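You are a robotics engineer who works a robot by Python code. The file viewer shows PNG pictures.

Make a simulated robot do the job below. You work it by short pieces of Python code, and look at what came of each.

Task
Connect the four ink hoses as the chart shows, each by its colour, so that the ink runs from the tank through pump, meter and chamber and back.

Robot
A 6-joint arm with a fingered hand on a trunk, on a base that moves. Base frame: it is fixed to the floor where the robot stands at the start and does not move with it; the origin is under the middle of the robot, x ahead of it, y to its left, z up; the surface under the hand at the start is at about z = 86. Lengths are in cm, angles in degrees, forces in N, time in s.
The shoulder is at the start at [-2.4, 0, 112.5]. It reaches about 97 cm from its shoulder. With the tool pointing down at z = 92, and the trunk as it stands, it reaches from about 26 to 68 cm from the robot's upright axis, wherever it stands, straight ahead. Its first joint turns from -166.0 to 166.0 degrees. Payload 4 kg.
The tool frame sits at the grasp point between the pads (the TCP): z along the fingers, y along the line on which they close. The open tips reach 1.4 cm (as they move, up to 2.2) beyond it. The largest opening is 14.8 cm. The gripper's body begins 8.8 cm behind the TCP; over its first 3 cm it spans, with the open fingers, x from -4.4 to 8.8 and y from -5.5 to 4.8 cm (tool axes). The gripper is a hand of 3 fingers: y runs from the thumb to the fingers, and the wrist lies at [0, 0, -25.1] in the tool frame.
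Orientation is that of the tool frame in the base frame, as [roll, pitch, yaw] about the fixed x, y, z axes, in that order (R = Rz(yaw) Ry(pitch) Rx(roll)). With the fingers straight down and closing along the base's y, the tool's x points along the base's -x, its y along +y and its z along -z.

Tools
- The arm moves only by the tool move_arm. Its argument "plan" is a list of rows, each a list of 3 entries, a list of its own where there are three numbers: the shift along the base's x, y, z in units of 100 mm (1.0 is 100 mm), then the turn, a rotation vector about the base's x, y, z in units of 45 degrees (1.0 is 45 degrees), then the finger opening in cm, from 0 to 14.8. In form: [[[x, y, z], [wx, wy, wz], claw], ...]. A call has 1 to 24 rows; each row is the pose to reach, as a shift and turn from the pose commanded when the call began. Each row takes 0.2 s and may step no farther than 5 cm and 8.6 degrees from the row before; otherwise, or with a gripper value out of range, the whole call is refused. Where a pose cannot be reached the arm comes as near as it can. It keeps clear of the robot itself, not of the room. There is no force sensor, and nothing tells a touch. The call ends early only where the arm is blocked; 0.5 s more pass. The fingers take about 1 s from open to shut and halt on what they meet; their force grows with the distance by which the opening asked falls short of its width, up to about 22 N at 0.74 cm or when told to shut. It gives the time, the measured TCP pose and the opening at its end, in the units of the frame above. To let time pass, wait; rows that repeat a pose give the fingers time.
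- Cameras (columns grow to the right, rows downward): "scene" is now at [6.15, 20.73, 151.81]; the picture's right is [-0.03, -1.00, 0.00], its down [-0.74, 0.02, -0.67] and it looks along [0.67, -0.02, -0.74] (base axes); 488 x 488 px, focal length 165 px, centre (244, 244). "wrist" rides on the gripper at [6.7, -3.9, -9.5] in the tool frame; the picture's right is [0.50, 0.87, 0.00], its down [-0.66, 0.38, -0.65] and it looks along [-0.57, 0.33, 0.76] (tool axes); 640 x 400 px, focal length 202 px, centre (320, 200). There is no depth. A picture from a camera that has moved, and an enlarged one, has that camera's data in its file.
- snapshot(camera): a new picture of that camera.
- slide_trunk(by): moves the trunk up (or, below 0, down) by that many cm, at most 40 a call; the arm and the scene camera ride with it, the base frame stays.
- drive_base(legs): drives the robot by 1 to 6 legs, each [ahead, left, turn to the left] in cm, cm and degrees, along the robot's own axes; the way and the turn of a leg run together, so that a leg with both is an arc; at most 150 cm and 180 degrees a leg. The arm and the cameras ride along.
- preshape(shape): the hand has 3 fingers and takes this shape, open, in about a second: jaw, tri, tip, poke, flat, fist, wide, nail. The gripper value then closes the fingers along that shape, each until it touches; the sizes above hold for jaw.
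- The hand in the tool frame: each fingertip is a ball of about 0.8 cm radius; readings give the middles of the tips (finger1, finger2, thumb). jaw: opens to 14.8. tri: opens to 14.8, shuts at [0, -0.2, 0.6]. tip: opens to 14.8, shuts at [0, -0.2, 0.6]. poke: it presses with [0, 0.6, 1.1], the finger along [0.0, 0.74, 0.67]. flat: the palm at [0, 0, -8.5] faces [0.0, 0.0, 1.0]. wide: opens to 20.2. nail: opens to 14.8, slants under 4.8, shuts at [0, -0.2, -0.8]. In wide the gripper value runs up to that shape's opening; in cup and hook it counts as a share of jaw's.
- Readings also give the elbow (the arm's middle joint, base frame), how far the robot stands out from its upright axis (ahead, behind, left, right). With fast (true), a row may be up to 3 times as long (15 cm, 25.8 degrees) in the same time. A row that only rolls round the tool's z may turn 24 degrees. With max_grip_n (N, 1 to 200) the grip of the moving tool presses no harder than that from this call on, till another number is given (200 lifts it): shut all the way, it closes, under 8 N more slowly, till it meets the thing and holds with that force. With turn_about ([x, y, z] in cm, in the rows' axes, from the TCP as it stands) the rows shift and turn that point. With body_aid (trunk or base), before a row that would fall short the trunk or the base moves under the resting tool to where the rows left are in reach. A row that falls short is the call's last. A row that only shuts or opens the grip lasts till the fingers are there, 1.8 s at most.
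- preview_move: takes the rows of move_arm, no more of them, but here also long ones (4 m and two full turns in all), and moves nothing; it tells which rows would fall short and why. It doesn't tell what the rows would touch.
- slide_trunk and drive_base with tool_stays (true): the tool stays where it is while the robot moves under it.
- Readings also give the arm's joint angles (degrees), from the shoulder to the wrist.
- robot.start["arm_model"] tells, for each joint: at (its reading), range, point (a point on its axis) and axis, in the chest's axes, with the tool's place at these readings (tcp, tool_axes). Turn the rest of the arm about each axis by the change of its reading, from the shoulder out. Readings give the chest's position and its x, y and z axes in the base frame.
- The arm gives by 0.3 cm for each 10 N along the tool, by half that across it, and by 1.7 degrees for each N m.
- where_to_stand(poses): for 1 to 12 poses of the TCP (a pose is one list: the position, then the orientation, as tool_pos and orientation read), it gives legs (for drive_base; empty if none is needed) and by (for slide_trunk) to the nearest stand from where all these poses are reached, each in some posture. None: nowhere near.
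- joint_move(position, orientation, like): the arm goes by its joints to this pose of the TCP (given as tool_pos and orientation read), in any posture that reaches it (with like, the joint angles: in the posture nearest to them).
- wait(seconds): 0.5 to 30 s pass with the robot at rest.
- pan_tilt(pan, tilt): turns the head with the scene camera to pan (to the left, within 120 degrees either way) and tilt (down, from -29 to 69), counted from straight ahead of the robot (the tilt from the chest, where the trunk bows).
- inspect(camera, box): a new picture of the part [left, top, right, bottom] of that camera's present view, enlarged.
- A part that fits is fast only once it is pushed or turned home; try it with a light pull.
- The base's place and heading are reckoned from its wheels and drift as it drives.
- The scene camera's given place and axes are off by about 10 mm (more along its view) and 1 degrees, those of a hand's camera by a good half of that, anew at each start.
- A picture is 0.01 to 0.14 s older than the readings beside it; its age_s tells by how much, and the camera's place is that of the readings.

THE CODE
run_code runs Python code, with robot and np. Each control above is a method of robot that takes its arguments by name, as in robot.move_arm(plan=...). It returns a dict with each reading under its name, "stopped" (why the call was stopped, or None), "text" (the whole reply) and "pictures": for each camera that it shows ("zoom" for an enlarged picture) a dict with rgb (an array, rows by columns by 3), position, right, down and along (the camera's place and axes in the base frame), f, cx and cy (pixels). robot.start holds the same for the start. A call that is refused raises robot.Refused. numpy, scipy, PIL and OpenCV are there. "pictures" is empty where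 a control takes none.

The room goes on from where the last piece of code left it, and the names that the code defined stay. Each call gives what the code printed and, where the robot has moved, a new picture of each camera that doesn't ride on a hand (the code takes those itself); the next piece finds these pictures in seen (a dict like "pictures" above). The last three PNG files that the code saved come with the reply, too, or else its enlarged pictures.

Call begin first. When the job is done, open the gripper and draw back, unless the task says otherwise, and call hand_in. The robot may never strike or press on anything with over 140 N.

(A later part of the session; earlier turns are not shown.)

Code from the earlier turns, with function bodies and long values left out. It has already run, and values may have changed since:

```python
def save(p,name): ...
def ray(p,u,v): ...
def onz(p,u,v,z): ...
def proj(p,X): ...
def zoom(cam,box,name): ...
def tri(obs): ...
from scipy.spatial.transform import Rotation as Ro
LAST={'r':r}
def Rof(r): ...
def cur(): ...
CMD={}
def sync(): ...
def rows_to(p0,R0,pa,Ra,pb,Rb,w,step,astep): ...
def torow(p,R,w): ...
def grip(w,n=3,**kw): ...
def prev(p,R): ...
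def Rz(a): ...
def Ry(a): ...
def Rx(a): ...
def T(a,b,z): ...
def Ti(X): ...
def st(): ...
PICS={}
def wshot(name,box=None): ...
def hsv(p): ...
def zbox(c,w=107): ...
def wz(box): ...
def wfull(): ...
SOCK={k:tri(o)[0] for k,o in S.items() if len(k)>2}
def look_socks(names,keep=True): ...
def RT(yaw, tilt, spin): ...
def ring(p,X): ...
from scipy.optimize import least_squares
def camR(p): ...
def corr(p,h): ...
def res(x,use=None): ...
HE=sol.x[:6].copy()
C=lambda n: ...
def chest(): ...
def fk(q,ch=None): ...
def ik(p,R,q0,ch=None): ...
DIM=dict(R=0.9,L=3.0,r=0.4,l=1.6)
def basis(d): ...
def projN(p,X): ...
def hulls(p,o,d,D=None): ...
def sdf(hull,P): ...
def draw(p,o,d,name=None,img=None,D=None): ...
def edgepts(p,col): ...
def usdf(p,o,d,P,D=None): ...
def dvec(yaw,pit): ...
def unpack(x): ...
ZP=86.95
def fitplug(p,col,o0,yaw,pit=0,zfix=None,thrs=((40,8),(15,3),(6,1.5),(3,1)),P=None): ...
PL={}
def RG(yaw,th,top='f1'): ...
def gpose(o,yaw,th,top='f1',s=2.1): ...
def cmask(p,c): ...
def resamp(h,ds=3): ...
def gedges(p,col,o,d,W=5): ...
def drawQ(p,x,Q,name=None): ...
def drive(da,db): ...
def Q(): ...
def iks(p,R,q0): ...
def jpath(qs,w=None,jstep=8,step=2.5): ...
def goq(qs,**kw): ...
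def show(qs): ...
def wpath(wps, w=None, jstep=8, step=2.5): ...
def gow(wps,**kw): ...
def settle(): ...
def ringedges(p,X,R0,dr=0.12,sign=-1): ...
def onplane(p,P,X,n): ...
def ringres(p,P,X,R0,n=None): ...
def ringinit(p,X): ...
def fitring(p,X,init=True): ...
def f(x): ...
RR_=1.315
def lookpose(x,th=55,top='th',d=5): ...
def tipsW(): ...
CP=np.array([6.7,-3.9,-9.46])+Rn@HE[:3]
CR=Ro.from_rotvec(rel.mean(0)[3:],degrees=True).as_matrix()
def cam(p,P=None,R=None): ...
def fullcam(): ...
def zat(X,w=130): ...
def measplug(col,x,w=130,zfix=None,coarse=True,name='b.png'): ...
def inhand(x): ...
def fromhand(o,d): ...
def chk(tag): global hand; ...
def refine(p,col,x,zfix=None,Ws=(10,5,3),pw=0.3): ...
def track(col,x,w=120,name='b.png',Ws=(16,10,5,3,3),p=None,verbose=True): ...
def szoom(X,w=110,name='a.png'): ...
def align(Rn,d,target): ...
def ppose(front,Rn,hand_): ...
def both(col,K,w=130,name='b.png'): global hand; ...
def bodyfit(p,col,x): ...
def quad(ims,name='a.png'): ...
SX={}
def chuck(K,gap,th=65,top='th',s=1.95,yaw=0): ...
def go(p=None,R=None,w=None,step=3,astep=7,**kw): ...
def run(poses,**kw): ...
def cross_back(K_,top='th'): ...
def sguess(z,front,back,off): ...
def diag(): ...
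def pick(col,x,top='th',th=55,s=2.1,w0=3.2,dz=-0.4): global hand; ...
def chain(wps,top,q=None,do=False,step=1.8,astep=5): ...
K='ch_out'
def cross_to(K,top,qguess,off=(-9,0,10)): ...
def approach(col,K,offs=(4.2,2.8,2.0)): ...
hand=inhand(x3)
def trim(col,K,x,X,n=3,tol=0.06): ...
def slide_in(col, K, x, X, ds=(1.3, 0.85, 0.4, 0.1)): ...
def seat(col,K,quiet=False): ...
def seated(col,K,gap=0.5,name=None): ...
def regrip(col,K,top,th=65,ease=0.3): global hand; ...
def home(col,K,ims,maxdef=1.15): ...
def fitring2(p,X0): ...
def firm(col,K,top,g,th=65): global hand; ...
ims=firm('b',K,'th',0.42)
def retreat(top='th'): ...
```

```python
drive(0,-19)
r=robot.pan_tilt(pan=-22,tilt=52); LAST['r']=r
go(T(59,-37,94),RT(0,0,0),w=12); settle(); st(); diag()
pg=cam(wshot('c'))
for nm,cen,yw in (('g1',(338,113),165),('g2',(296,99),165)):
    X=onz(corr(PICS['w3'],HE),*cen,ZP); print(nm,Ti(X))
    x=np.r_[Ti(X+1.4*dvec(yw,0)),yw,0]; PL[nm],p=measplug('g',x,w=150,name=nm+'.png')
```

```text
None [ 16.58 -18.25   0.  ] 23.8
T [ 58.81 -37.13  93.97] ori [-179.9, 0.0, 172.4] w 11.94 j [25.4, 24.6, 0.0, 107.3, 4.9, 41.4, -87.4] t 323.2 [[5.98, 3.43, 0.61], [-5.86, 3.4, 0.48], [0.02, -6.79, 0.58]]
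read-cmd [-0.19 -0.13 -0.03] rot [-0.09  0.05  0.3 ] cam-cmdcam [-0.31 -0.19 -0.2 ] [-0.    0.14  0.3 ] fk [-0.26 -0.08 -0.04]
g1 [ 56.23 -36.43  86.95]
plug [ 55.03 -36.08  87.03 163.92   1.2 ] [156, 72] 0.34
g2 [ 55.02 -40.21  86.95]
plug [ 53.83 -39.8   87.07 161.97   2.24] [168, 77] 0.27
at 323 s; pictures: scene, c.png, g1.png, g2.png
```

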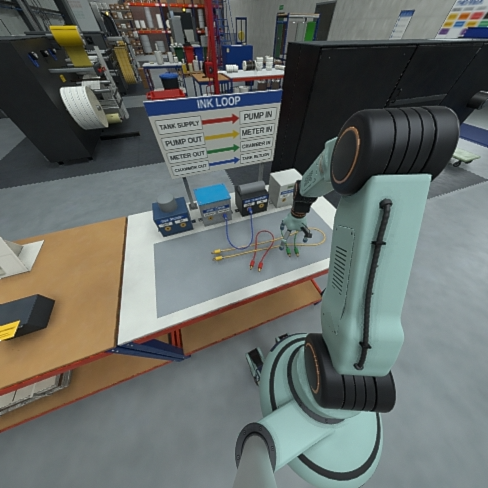

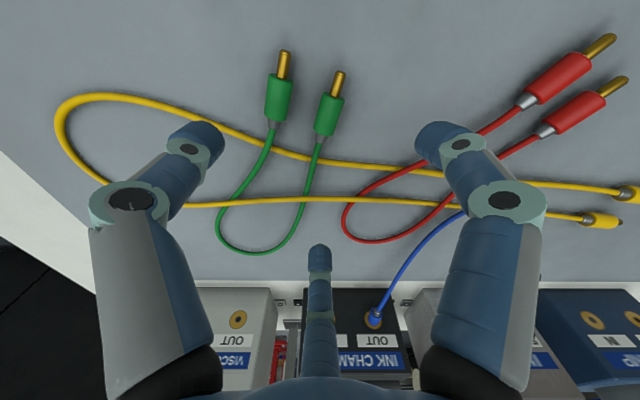

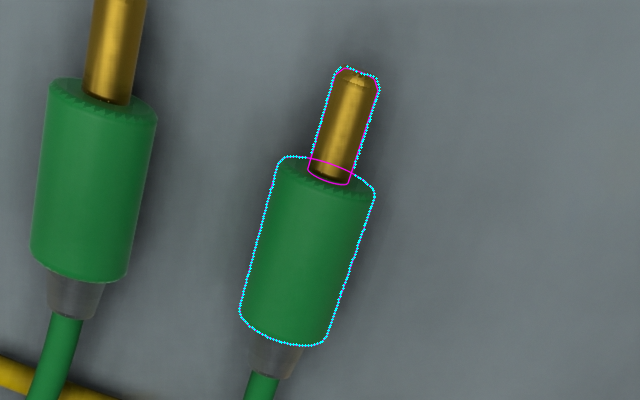

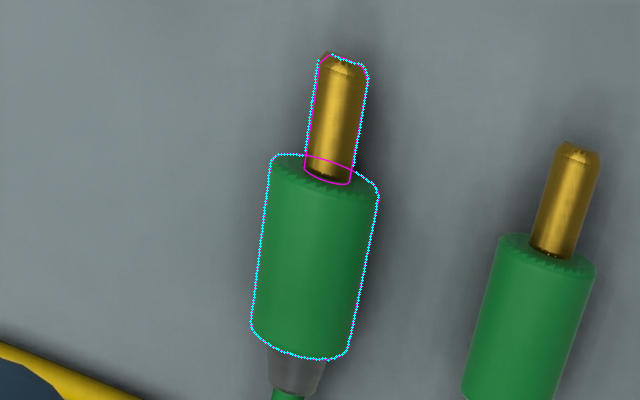

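```python
def resync():
    r=LAST['r']; f_=corr(wfull(),HE); Rc=camR(f_)@CR.T; pc=f_['position']-Rc@CP; pf,Rf=fk(Q())
    R=Ro.from_matrix([Rof(r),Rc,Rf]).mean().as_matrix(); p=(np.array(r['tool_pos'])+pc+pf)/3
    print('resync',Ti(p-CMD['p']),Ro.from_matrix(R@CMD['R'].T).as_rotvec(degrees=True)); CMD['p'],CMD['R']=p,R
resync()
x=PL['g2'].copy(); x[3]-=360
pp,RR=gpose(T(*x[:3]),x[3],55,'th'); print(iks(pp,RR,[25,58,0,72,-20,95,30]))
q=chain([((58,-38,100),-80,15),((56,-39,98),-150,40),((54,-40,94),-198,55),((54,-40,87),-198,55),((54,-41,100),-198,55),((54,-43,112),-170,55),((58,-45,116),-130,55),((64,-43,116),-90,55),((70,-40,112),-62,45)],'th')
```

```text
resync [-0.26 -0.12 -0.1 ] [-0.05  0.07  0.3 ]
(array([ 26.58,  66.99,   0.  ,  51.36,  -3.61, 109.41,  -7.75]), 0.0, [])
(58, -38, 100) -80 15 [  18.57   13.25    0.    113.53  -17.06   40.49 -104.  ] maxstep 2.7 set()
(56, -39, 98) -150 40 [ 13.81  37.1    0.    83.61 -24.03  84.01 -32.89] maxstep 7.5 set()
(54, -40, 94) -198 55 [ 27.01  60.23   0.    53.34  -4.11 114.15  -8.53] maxstep 3.1 {5}
(54, -40, 87) -198 55 [ 26.66  67.59   0.    50.19  -3.71 109.97  -7.88] maxstep 2.0 set()
(54, -41, 100) -198 55 [ 28.08  56.16   0.    51.38  -5.26 120.08 -10.22] maxstep 1.7 {5}
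(54, -43, 112) -170 55 [ 21.21  43.16   0.    56.06 -25.84 121.31 -34.23] maxstep 3.5 {5}
(58, -45, 116) -130 55 [ 11.66  29.3    0.    74.15 -44.66 100.02 -55.54] maxstep 3.3 {5}
(64, -43, 116) -90 55 [  4.65  15.31   0.    97.25 -59.24  70.9  -66.02] maxstep 3.9 set()
(70, -40, 112) -62 45 [  7.82  11.66   0.   104.2  -56.36  43.55 -85.54] maxstep 4.7 set()
at 323 s; pictures: none, as the robot has not moved
```

```python
go(T(59,-37,99)); drive(3.5,-1); settle(); resync()
print(iks(pp,RR,[25,58,0,72,-20,95,30]),iks(*lookpose(x),[25,58,0,72,-20,95,30]))
grip(6,1)
chain([((58,-38,100),-80,15),((56,-39,98),-150,40),((54,-41,94),-195,50)],'th',do=True,step=3,astep=7)
go(*lookpose(x,d=4.5)); settle(); st(); diag()
x,p=measplug('g',x,w=140); wshot('c')
```

```text
None [ 20.11 -19.18   0.  ] 23.7
resync [-0.09 -0.04 -0.08] [-0.04 -0.01  0.04]
(array([ 27.04,  60.49,   0.  ,  65.74,  -3.85, 101.52,  -7.64]), 0.0, []) (array([ 23.84,  58.46,   0.  ,  63.  ,  -1.45, 106.4 ,  -5.12]), 0.0, [])
(58, -38, 100) -80 15 [  18.61    8.64    0.    120.41  -17.88   38.31 -102.99] maxstep 3.5 set()
(56, -39, 98) -150 40 [ 13.52  32.25   0.    92.83 -24.16  80.12 -30.87] maxstep 10.4 set()
(54, -41, 94) -195 50 [ 27.59  50.2    0.    71.29  -5.93 100.89 -10.67] maxstep 3.4 set()
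T [ 58.06 -37.55  91.51] ori [-125.1, 0.1, 94.4] w 6.06 j [24.0, 58.1, 0.0, 64.4, -1.8, 105.4, -5.5] t 334.5 [[3.3, 1.94, 0.63], [-3.28, 1.93, 0.58], [0.07, -3.84, 0.67]]
read-cmd [-0.06  0.05  0.2 ] rot [-0.13 -0.06  0.33] cam-cmdcam [-0.14 -0.04  0.04] [0.09 0.06 0.29] fk [-0.22  0.08  0.08]
plug [  53.5   -40.08   87.01 -198.29    0.97] [112, 42] 0.22
at 335 s; pictures: scene, b.png, c.png
```

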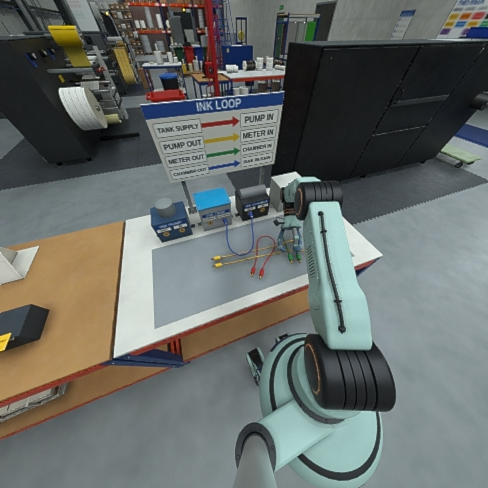

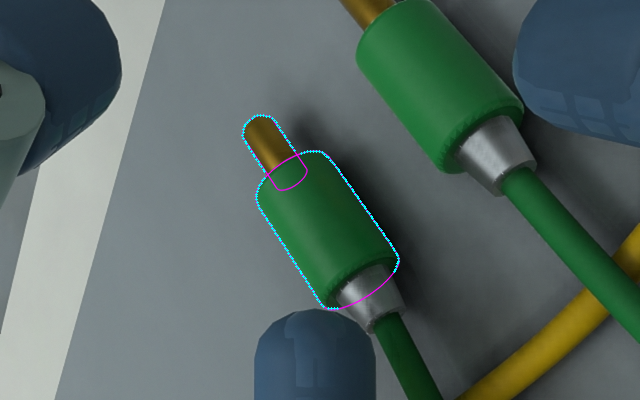

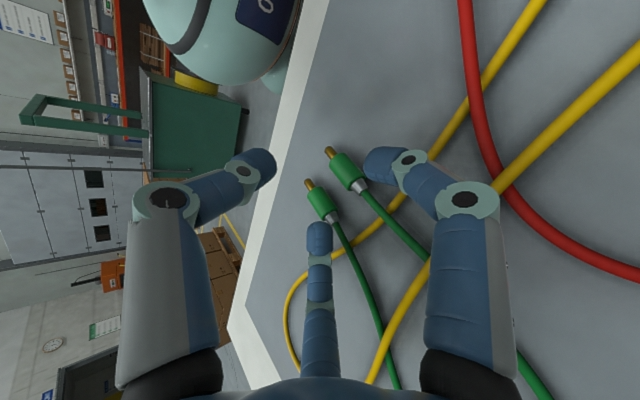

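```python
pick('g',x,w0=3.0)
```

```text
T [ 55.55 -40.81  88.06] ori [-125.3, -0.3, 93.9] w 3.07 j [27.5, 60.6, 0.0, 66.0, -3.8, 100.9, -8.1] t 338.3 [[2.03, 0.88, 0.56], [-1.98, 0.96, 0.51], [-0.01, -2.3, 0.54]]
T [ 55.53 -40.75  87.78] ori [-124.9, 0.0, 93.9] w 1.31 j [27.5, 60.9, 0.0, 65.9, -4.0, 101.1, -7.8] t 340.7 [[1.51, 0.61, 0.59], [-1.6, 0.6, 0.62], [0.0, -1.22, 0.51]]
T [ 55.59 -40.77  89.58] ori [-125.0, 0.0, 93.9] w 1.11 j [27.5, 59.0, 0.0, 66.8, -4.0, 102.0, -8.0] t 343.1 [[1.46, 0.59, 0.63], [-1.45, 0.63, 0.55], [-0.06, -0.95, 0.52]]
plug [ 53.06 -40.1   88.4  160.6   -3.78] [77, 51] 0.39
hand (array([-0.16, -0.54,  2.61]), array([ 0.02, -0.52,  0.86]))
at 343 s; pictures: scene, b.png
```

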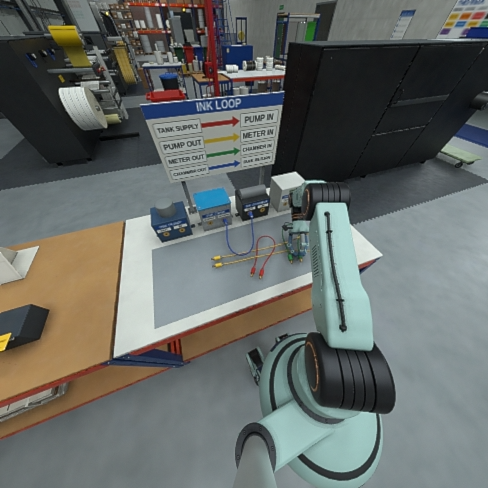

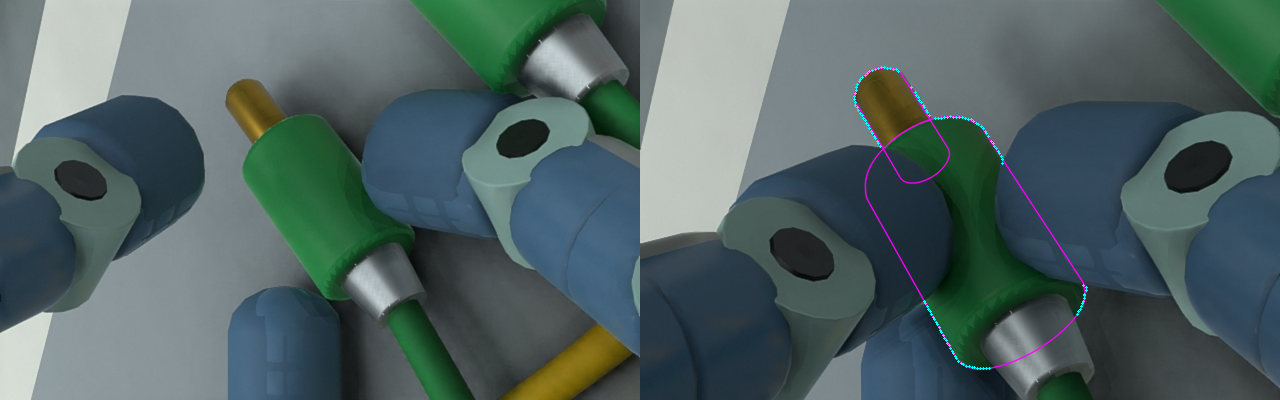

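```python
chain([((52,-42,95),-190,52),((52,-45,102),-160,50),((53,-46,107),-125,52)],'th',do=True,step=1.5,astep=4); st()
szoom(T(64,-42,90),110); wshot('c')
```

```text
(52, -42, 95) -190 52 [ 27.43  48.09   0.    75.14 -10.07 100.3  -14.22] maxstep 2.3 set()
(52, -45, 102) -160 50 [ 21.19  34.8    0.    86.52 -27.    92.95 -31.28] maxstep 2.2 set()
(53, -46, 107) -125 52 [ 12.94  19.75   0.   105.07 -45.63  78.98 -44.23] maxstep 2.2 set()
T [ 54.22 -44.32 108.17] ori [-128.1, -0.1, 167.3] w 1.1 j [12.9, 19.8, 0.0, 105.2, -45.6, 78.8, -44.3] t 348.4 [[1.46, 0.59, 0.63], [-1.45, 0.63, 0.55], [0.0, -1.04, 0.5]]
at 349 s; pictures: scene, a.png, c.png
```

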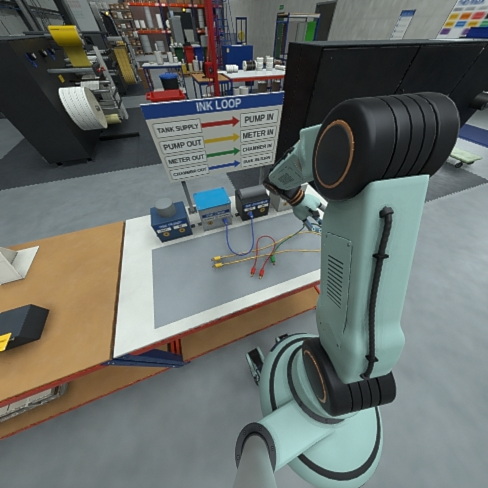

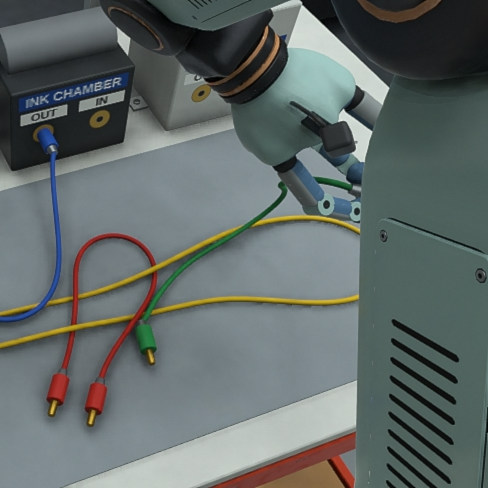

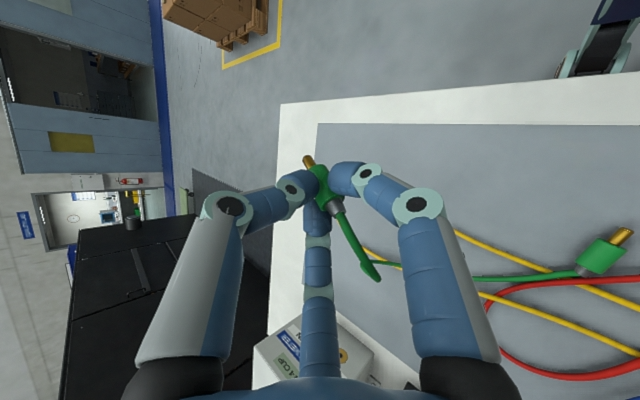

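```python
chain([((49,-55,109),-115,52)],'th',do=True,step=1.2,astep=4); st()
szoom(T(60,-40,88),110); wshot('c')
```

```text
(49, -55, 109) -115 52 [ 24.58  12.18   0.   114.24 -56.35  64.67 -53.66] maxstep 1.7 set()
T [ 49.86 -53.25 110.27] ori [-127.9, 0.0, 177.2] w 1.14 j [24.6, 12.1, 0.0, 114.5, -56.5, 64.4, -53.5] t 350.9 [[1.46, 0.59, 0.63], [-1.45, 0.63, 0.55], [0.0, -1.04, 0.5]]
at 351 s; pictures: scene, a.png, c.png
```

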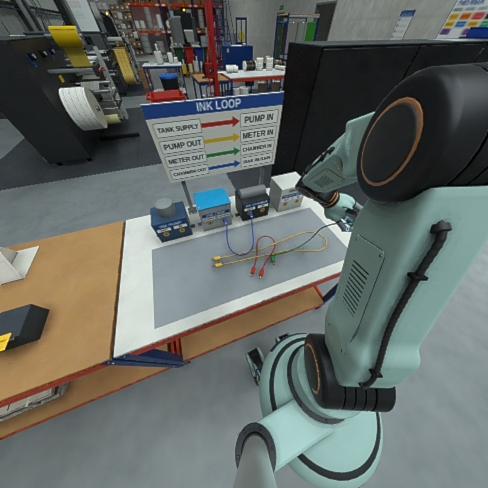

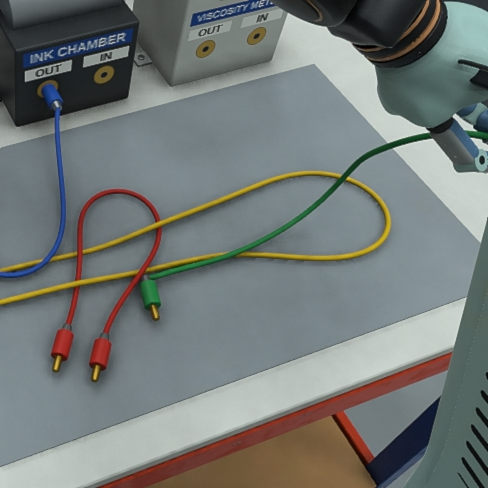

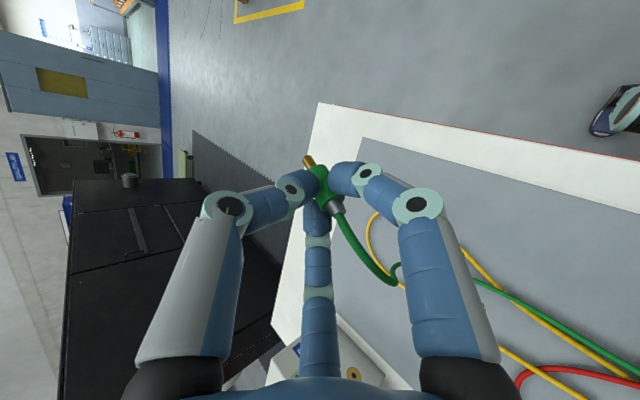

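```python
chain([((46,-62,115),-115,52)],'th',do=True,step=1.2,astep=4); st()
szoom(T(60,-40,88),110)
```

```text
(46, -62, 115) -115 52 [ 35.58   8.51   0.   109.04 -55.85  61.84 -67.72] maxstep 1.7 set()
T [ 46.79 -60.2  116.16] ori [-127.9, 0.0, 177.2] w 1.14 j [35.8, 8.2, 0.0, 109.4, -56.0, 61.5, -67.7] t 353.0 [[1.46, 0.59, 0.63], [-1.45, 0.63, 0.55], [0.0, -1.04, 0.5]]
at 353 s; pictures: scene, a.png
```

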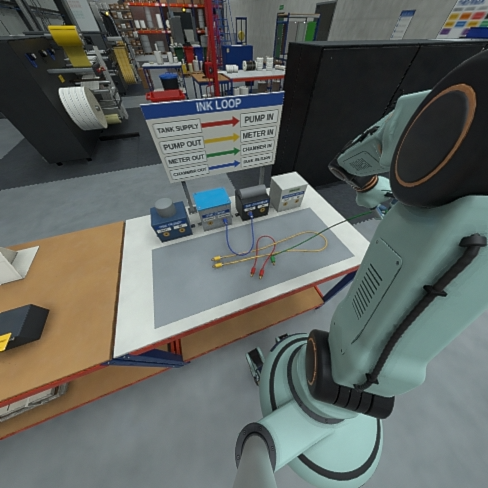

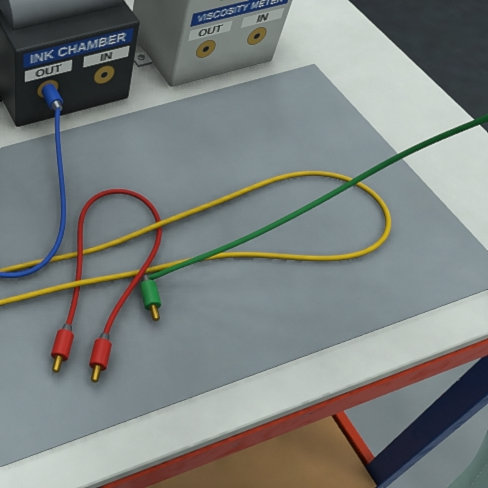

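```python
chain([((42,-71,116),-115,52)],'th',do=True,step=0.8,astep=4); st()
szoom(T(60,-40,88),110)
x3,p3=track('g',fromhand(*hand)); print(inhand(x3))
```

```text
(42, -71, 116) -115 52 [ 48.27  12.12   0.   103.52 -56.53  53.45 -77.05] maxstep 1.0 set()
T [ 42.88 -69.33 117.18] ori [-127.9, 0.0, 177.2] w 1.14 j [48.3, 12.1, 0.0, 103.8, -56.7, 53.2, -76.9] t 356.3 [[1.46, 0.59, 0.63], [-1.45, 0.63, 0.55], [0.0, -1.04, 0.5]]
plug [  41.98  -71.41  115.89 -116.31   -7.8 ] [68, 49] 0.38
(array([-0.16, -0.46,  2.63]), array([ 0.02, -0.5 ,  0.86]))
at 356 s; pictures: scene, a.png, b.png
```

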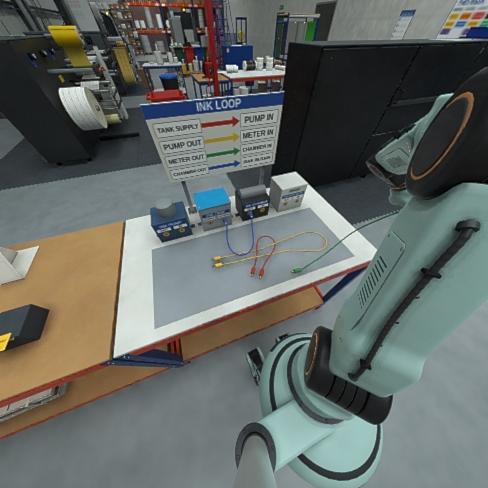

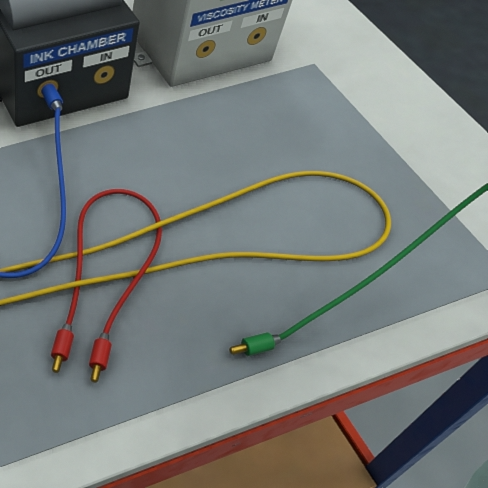

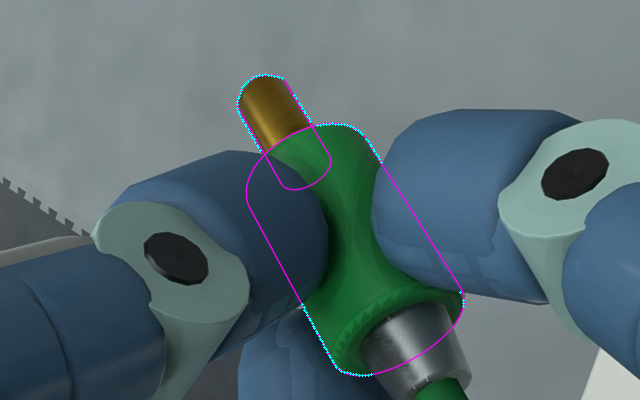

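```python
hand=inhand(x3); K='m_out'
chain([((56,-68,116),-100,50),((68,-60,116),-78,47),((72,-53,113),-66,45)],'th',do=True,step=1.8,astep=4); st()
szoom(T(62,-42,88),110,name='c.png')
cross_to(K,'th',[41,31,0,105,-65,-38,-137])
go(*ppose(SOCK[K]+T(-5,0,0),CMD['R'],hand),step=1.5); settle()
x,X,n=both('g',K); szoom(T(66,-42,88),120)
```

```text
(56, -68, 116) -100 50 [ 37.6   16.5    0.    94.31 -53.47  52.43 -84.47] maxstep 1.5 set()
(68, -60, 116) -78 47 [ 28.01  15.67   0.    92.88 -49.48  44.49 -96.74] maxstep 1.9 set()
(72, -53, 113) -66 45 [ 22.01  14.32   0.    98.7  -50.73  37.62 -97.92] maxstep 1.4 set()
T [ 71.39 -51.24 114.13] ori [-134.9, 0.0, -133.6] w 1.14 j [22.0, 14.3, 0.0, 98.8, -50.8, 37.4, -98.1] t 361.7 [[1.46, 0.59, 0.63], [-1.45, 0.63, 0.55], [0.0, -1.04, 0.5]]
[  43.8    30.27    0.    108.03  -68.79  -42.8  -137.79] 0.0 []
T [ 75.66 -50.8  102.38] ori [-120.2, 0.0, -66.3] w 1.15 j [44.0, 30.4, 0.0, 108.0, -69.2, -43.1, -137.7] t 365.1 [[1.46, 0.59, 0.63], [-1.45, 0.63, 0.55], [0.0, -1.04, 0.5]]
plug [ 82.12 -50.63  91.28  -0.14  -2.17] [70, 58] 0.31
ring [ 86.85 -50.22  91.47] 120 0.29 tip-ring [-3.16 -0.42 -0.25] hand [-0.16 -0.38  2.69] [ 0.02 -0.47  0.88]
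at 368 s; pictures: scene, c.png, b.png, a.png
```

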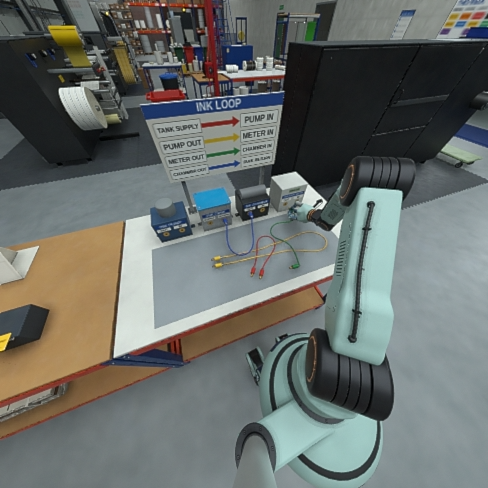

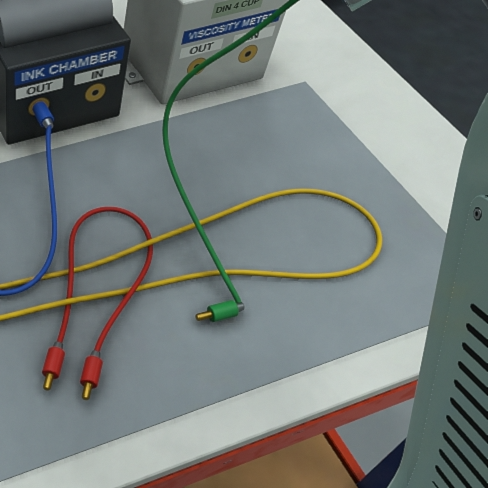

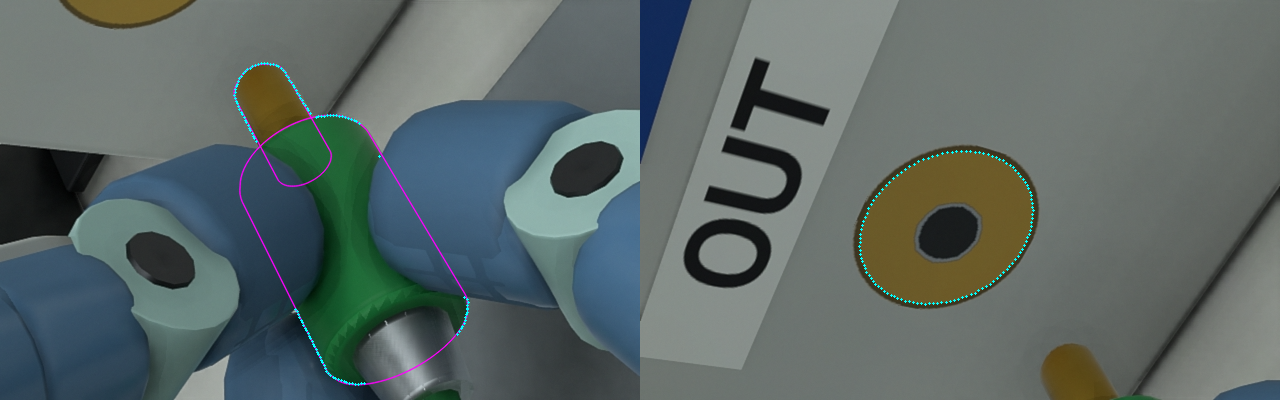

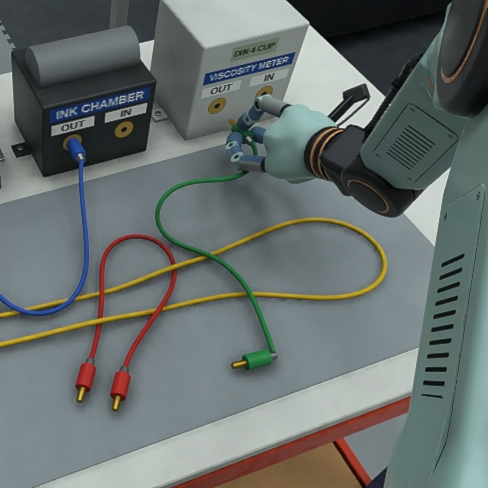

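```python
SOCK[K]=X
x,X=approach('g',K,offs=(2.9,2.05))
x,X=trim('g',K,x,X)
e=Ti(T(*x[:3])+DIM['l']*dvec(*x[3:5])-X); assert np.hypot(e[1],e[2])<0.12
slide_in('g',K,x,X)
```

```text
plug [ 83.96 -50.22  91.46  -0.19  -0.02] [79, 59] 0.29
ring [ 86.89 -50.24  91.58] 120 0.3 tip-ring [-1.35  0.02 -0.12] hand [-0.17 -0.37  2.7 ] [ 0.03 -0.47  0.88]
plug [ 84.83 -50.25  91.6   -0.06   0.41] [81, 48] 0.33
ring [ 86.97 -50.12  91.53] 106 0.26 tip-ring [-0.57 -0.13  0.08] hand [-0.16 -0.39  2.68] [ 0.03 -0.48  0.88]
T [ 82.37 -50.47  92.47] ori [-118.0, -0.2, -66.3] w 1.15 j [38.2, 47.0, 0.0, 96.4, -56.2, -43.9, -148.2] t 370.2 [[1.46, 0.59, 0.63], [-1.45, 0.63, 0.55], [0.0, -1.04, 0.5]]
plug [ 84.83 -50.15  91.54  -0.08   0.39] [81, 51] 0.31
ring [ 86.94 -50.12  91.47] 106 0.28 tip-ring [-0.53 -0.04  0.08] hand [-0.16 -0.39  2.68] [ 0.03 -0.48  0.88]
plug [ 84.84 -50.12  91.48  -0.28   0.39] [80, 57] 0.29
ring [ 86.94 -50.09  91.52] 107 0.28 tip-ring [-0.53 -0.04 -0.03] hand [-0.16 -0.38  2.69] [ 0.03 -0.48  0.88]
front-ring [-1.24 -0.   -0.01] slip [-0.    0.01  0.02] ringshift [-0.06 -0.02 -0.02] 73 82 tcp err [ 0.16 -0.09  0.11] w 1.15
front-ring [-1.06 -0.03  0.01] slip [-0.08  0.02  0.03] ringshift [ 0.13  0.01 -0.02] 74 74 tcp err [-0.1  -0.06  0.04] w 1.19
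front-ring [-0.6  -0.01 -0.03] slip [-0.07  0.   -0.04] ringshift [ 0.13 -0.03 -0.06] 72 61 tcp err [-0.15  0.03  0.1 ] w 1.19
front-ring [-0.52 -0.01 -0.04] slip [-0.13 -0.01 -0.04] ringshift [ 0.29 -0.04 -0.05] 70 57 tcp err [-0.27 -0.    0.11] w 1.2
at 377 s; pictures: scene, b.png, a.png
```

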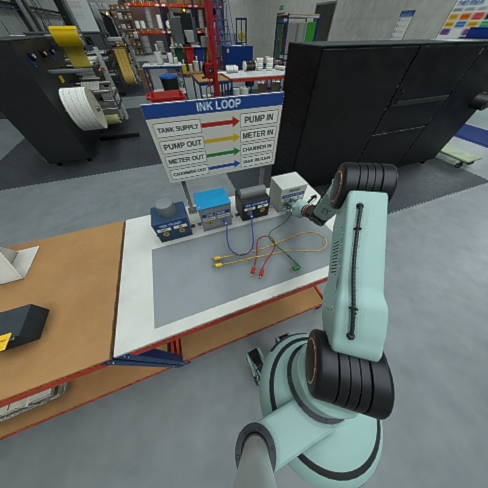

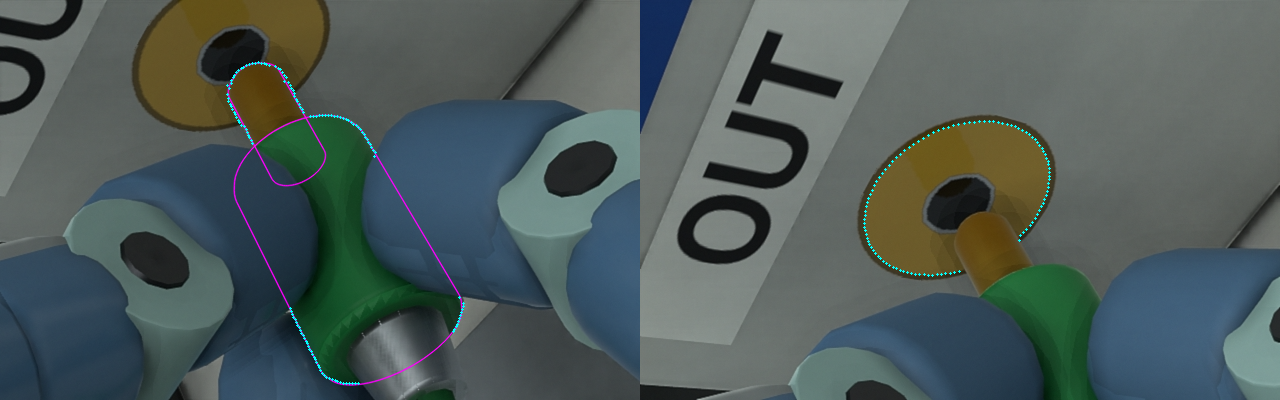

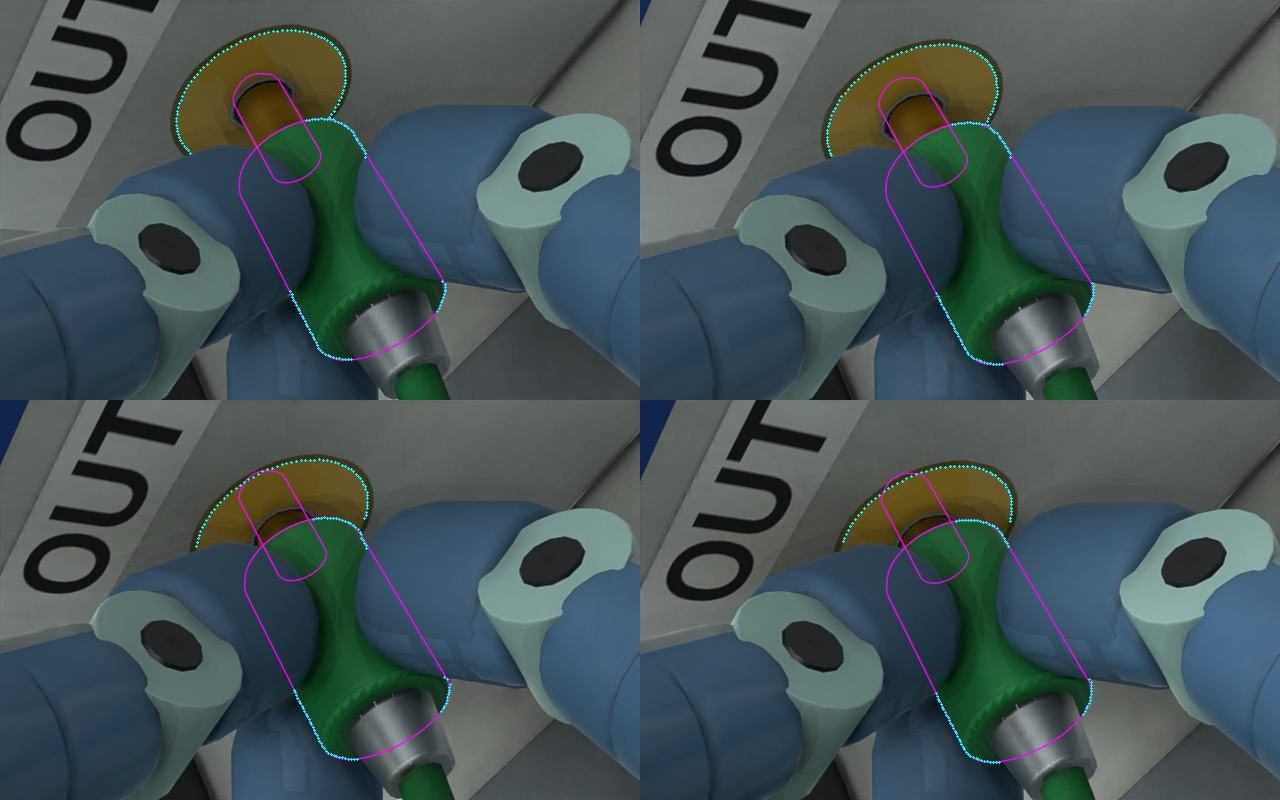

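```python
def home(col,K,ims,maxdef=1.15):
    go(CMD['p']+T(0.4,0,0),step=0.3); ok=False
    for i in range(10):
        go(CMD['p']+T(0.2,0,0)); settle(); im=seat(col,K)
        if SX['gap']<0.06 and SX['n']>25 and np.abs(SX['shift'][1:]).max()<0.25: ok=True; break
        if -SX['err'][0]>maxdef or SX['slip'][0]<-0.8: break
    ims.append(im); print('clicked',ok)
    if not ok: quad(ims); return False
    go(CMD['p']+T(0.15,0,0)); d=SX['shift'][0]+0.15
    go(CMD['p']+T(-d-0.4,0,0),step=0.4); settle(); print('pull:'); seat(col,K)
    go(CMD['p']+T(0.35,0,0)); go(CMD['p']+T(-0.5,0,0),w=3.3); grip(3.3,3); go(CMD['p']+T(-0.8,0,0.1)); settle()
    ims.append(seated(col,K,0)); quad(ims); return True
ims=regrip('g',K,'th'); home('g',K,ims)
```

```text
[  36.54   49.58    0.     94.94  -49.6   -45.74 -152.17] 0.0 []
FREE front-ring [-0.51  0.01 -0.04] ang [-0.83  0.33] ringshift [-0.11 -0.09  0.  ] 160 58
T [ 83.92 -50.16  91.79] ori [-115.0, -0.1, -67.8] w 1.6 j [36.6, 49.3, 0.0, 94.9, -50.0, -45.5, -151.8] t 383.5 [[1.39, 0.76, 0.54], [-1.16, 0.67, 0.48], [-0.04, -1.44, 0.56]]
front-ring [-0.51  0.03 -0.03] slip [-0.02  0.04 -0.11] ringshift [-0.03  0.02 -0.08] 88 56 tcp err [0.1  0.02 0.01] w 1.6
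front-ring [-0.49 -0.   -0.01] slip [-0.13  0.08 -0.18] ringshift [ 0.45  0.07 -0.1 ] 89 55 tcp err [-0.32 -0.06  0.15] w 1.64
front-ring [-0.41 -0.   -0.05] slip [-0.16  0.1  -0.17] ringshift [ 0.54  0.09 -0.05] 91 52 tcp err [-0.36 -0.04  0.19] w 1.65
front-ring [-0.35  0.   -0.05] slip [-0.19  0.1  -0.18] ringshift [ 0.65  0.08 -0.05] 90 51 tcp err [-0.46 -0.09  0.18] w 1.69
front-ring [-0.32 -0.   -0.06] slip [-0.21  0.11 -0.18] ringshift [ 0.8   0.09 -0.05] 90 50 tcp err [-0.7  -0.03  0.07] w 1.73
front-ring [ 0.07  0.03 -0.05] slip [-0.2   0.08 -0.18] ringshift [ 0.62  0.04 -0.05] 95 46 tcp err [-0.46 -0.21  0.15] w 1.72
clicked True
pull:
front-ring [ 0.14  0.09 -0.11] slip [-0.05  0.06 -0.16] ringshift [-0.33 -0.04  0.03] 90 48 tcp err [ 0.28  0.   -0.02] w 1.58
FREE front-ring [ 0.06  0.03 -0.01] ang [-0.77 -0.78] ringshift [-0.01  0.02  0.02] 153 59
at 395 s; pictures: scene, a.png
```

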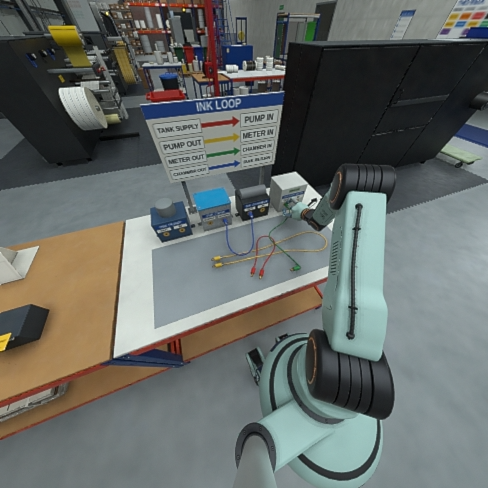

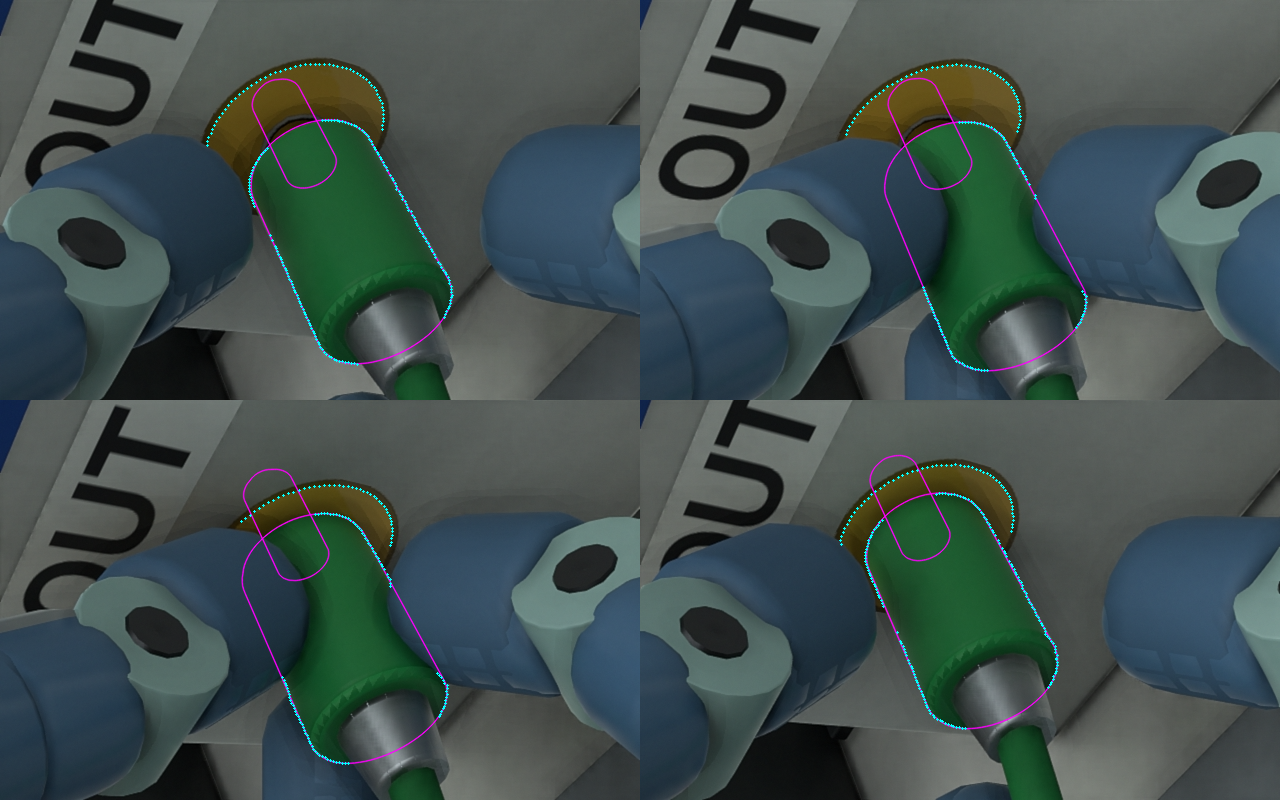

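```python
retreat(); cross_back(K); st()
go(T(60,-42,102),RG(-100,10,'th'),w=12); st()
go(T(56,-38,96),RT(0,0,0)); settle(); st()
pw_=cam(wshot('c'))
z=szoom(T(62,-42,88),110)
```

```text
[ 21.66  19.07   0.   114.21 -79.46  20.84 -71.75] 0.0 []
T [ 69.88 -47.69 101.76] ori [-137.8, 0.1, -122.7] w 3.47 j [21.6, 19.0, 0.0, 114.2, -80.1, 20.7, -71.2] t 400.2 [[2.11, 1.19, 0.53], [-2.09, 1.17, 0.43], [-0.02, -2.35, 0.54]]
T [ 60.25 -41.91 102.15] ori [-170.1, 0.5, -168.0] w 11.96 j [26.1, 15.3, 0.0, 107.1, -8.3, 48.3, -98.5] t 402.2 [[5.8, 3.47, 0.57], [-5.79, 3.38, 0.52], [-0.06, -6.83, 0.55]]
T [ 56.14 -37.92  95.92] ori [-179.7, 0.2, 172.1] w 11.96 j [28.5, 16.1, 0.0, 118.4, 5.3, 38.8, -90.8] t 403.8 [[5.8, 3.47, 0.57], [-5.79, 3.38, 0.52], [-0.06, -6.83, 0.55]]
at 404 s; pictures: scene, c.png, a.png
```

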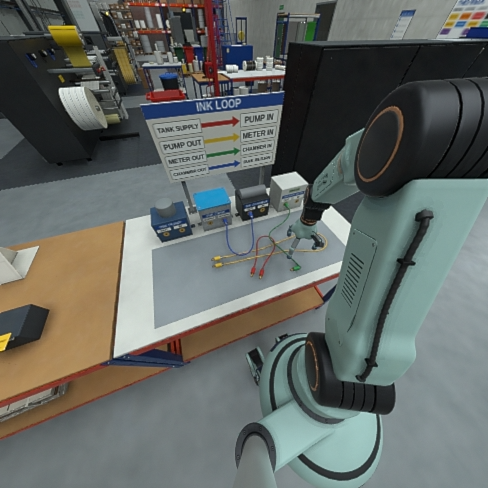

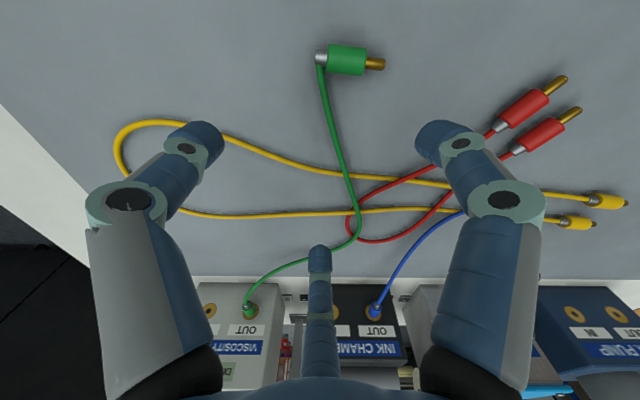

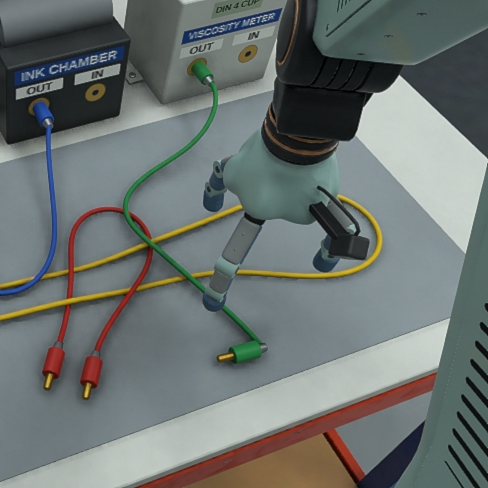

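```python
def wguess(p,front,back):
    a=Ti(onz(p,*front,ZP)); b=Ti(onz(p,*back,ZP)); d=a-b; return np.r_[a,np.degrees(np.arctan2(d[1],d[0])),0]
x=wguess(pw_,(365,62),(328,58)); print(x)
go(T(x[0]+0.5,x[1]-1.4,93)); settle()
x,p=measplug('g',x,w=130)
```

```text
[ 50.18 -34.68  86.95  84.75   0.  ]
plug [ 50.2  -34.8   87.15  84.95   1.7 ] [168, 71] 0.34
at 405 s; pictures: scene, b.png
```

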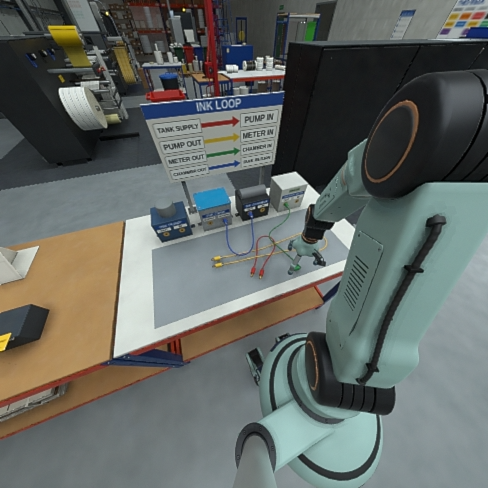

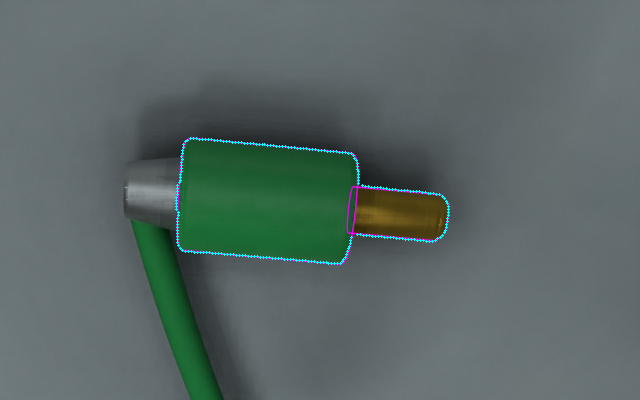

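```python
d=dvec(x[3],0); far=dvec(x[3]-90,0); c=T(*x[:3])-1.3*d
Rv=RT(x[3]-90,0,0); pv=c-0.5*far+[0,0,0.62]
go(pv+[0,0,3],Rv,w=4.2); grip(4.2,1); go(pv,step=0.8); st(); a=wz(zbox((320,200),200))
grip(0,5,max_grip_n=5); settle(); st(); b=wz(zbox((320,200),200))
root=T(*x[:3])-3.5*d; sh=T(0.5,-1.0,0)
go(pv+[0,0,0.7],step=0.4)
ps=[]
for i in range(1,13):
    Qz=Rz(62*i/12); ps.append((root+Qz@(pv-root)+[0,0,0.7]+sh*i/12,Qz@Rv,0))
run(ps); c_=wz(zbox((320,200),200))
go(CMD['p']+[0,0,-0.65],step=0.3); grip(4.2,4); go(CMD['p']+[0,0,5],step=1.5); grip(8,2); settle(); st()
xn=np.r_[Ti(root+sh+3.5*dvec(x[3]+62,0)),x[3]+62,0]
x,p=measplug('g',xn,w=160,name=None); quad([a['rgb'],b['rgb'],c_['rgb'],p['ov']])
```

```text
T [ 49.72 -36.03  87.91] ori [180.0, 0.1, 167.1] w 4.11 j [29.7, 20.7, 0.0, 132.6, 10.9, 20.3, -92.9] t 407.9 [[2.5, 1.39, 0.63], [-2.58, 1.39, 0.53], [-0.04, -2.97, 0.57]]
T [ 49.69 -36.03  87.94] ori [180.0, 0.2, 167.1] w 1.8 j [29.7, 20.6, 0.0, 132.6, 10.9, 20.3, -92.9] t 410.5 [[1.29, 0.71, 0.54], [-1.95, 0.99, 0.58], [0.02, -1.42, 0.49]]
T [ 48.35 -38.39  92.79] ori [-179.9, 0.1, -131.0] w 7.95 j [34.9, 13.5, 0.0, 131.8, 9.0, 28.7, -157.6] t 419.5 [[4.19, 2.4, 0.59], [-4.05, 2.42, 0.57], [-0.02, -4.8, 0.51]]
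plug [ 47.82 -37.1   87.08 150.6    2.66] [127, 58] 0.29
at 420 s; pictures: scene, a.png
```

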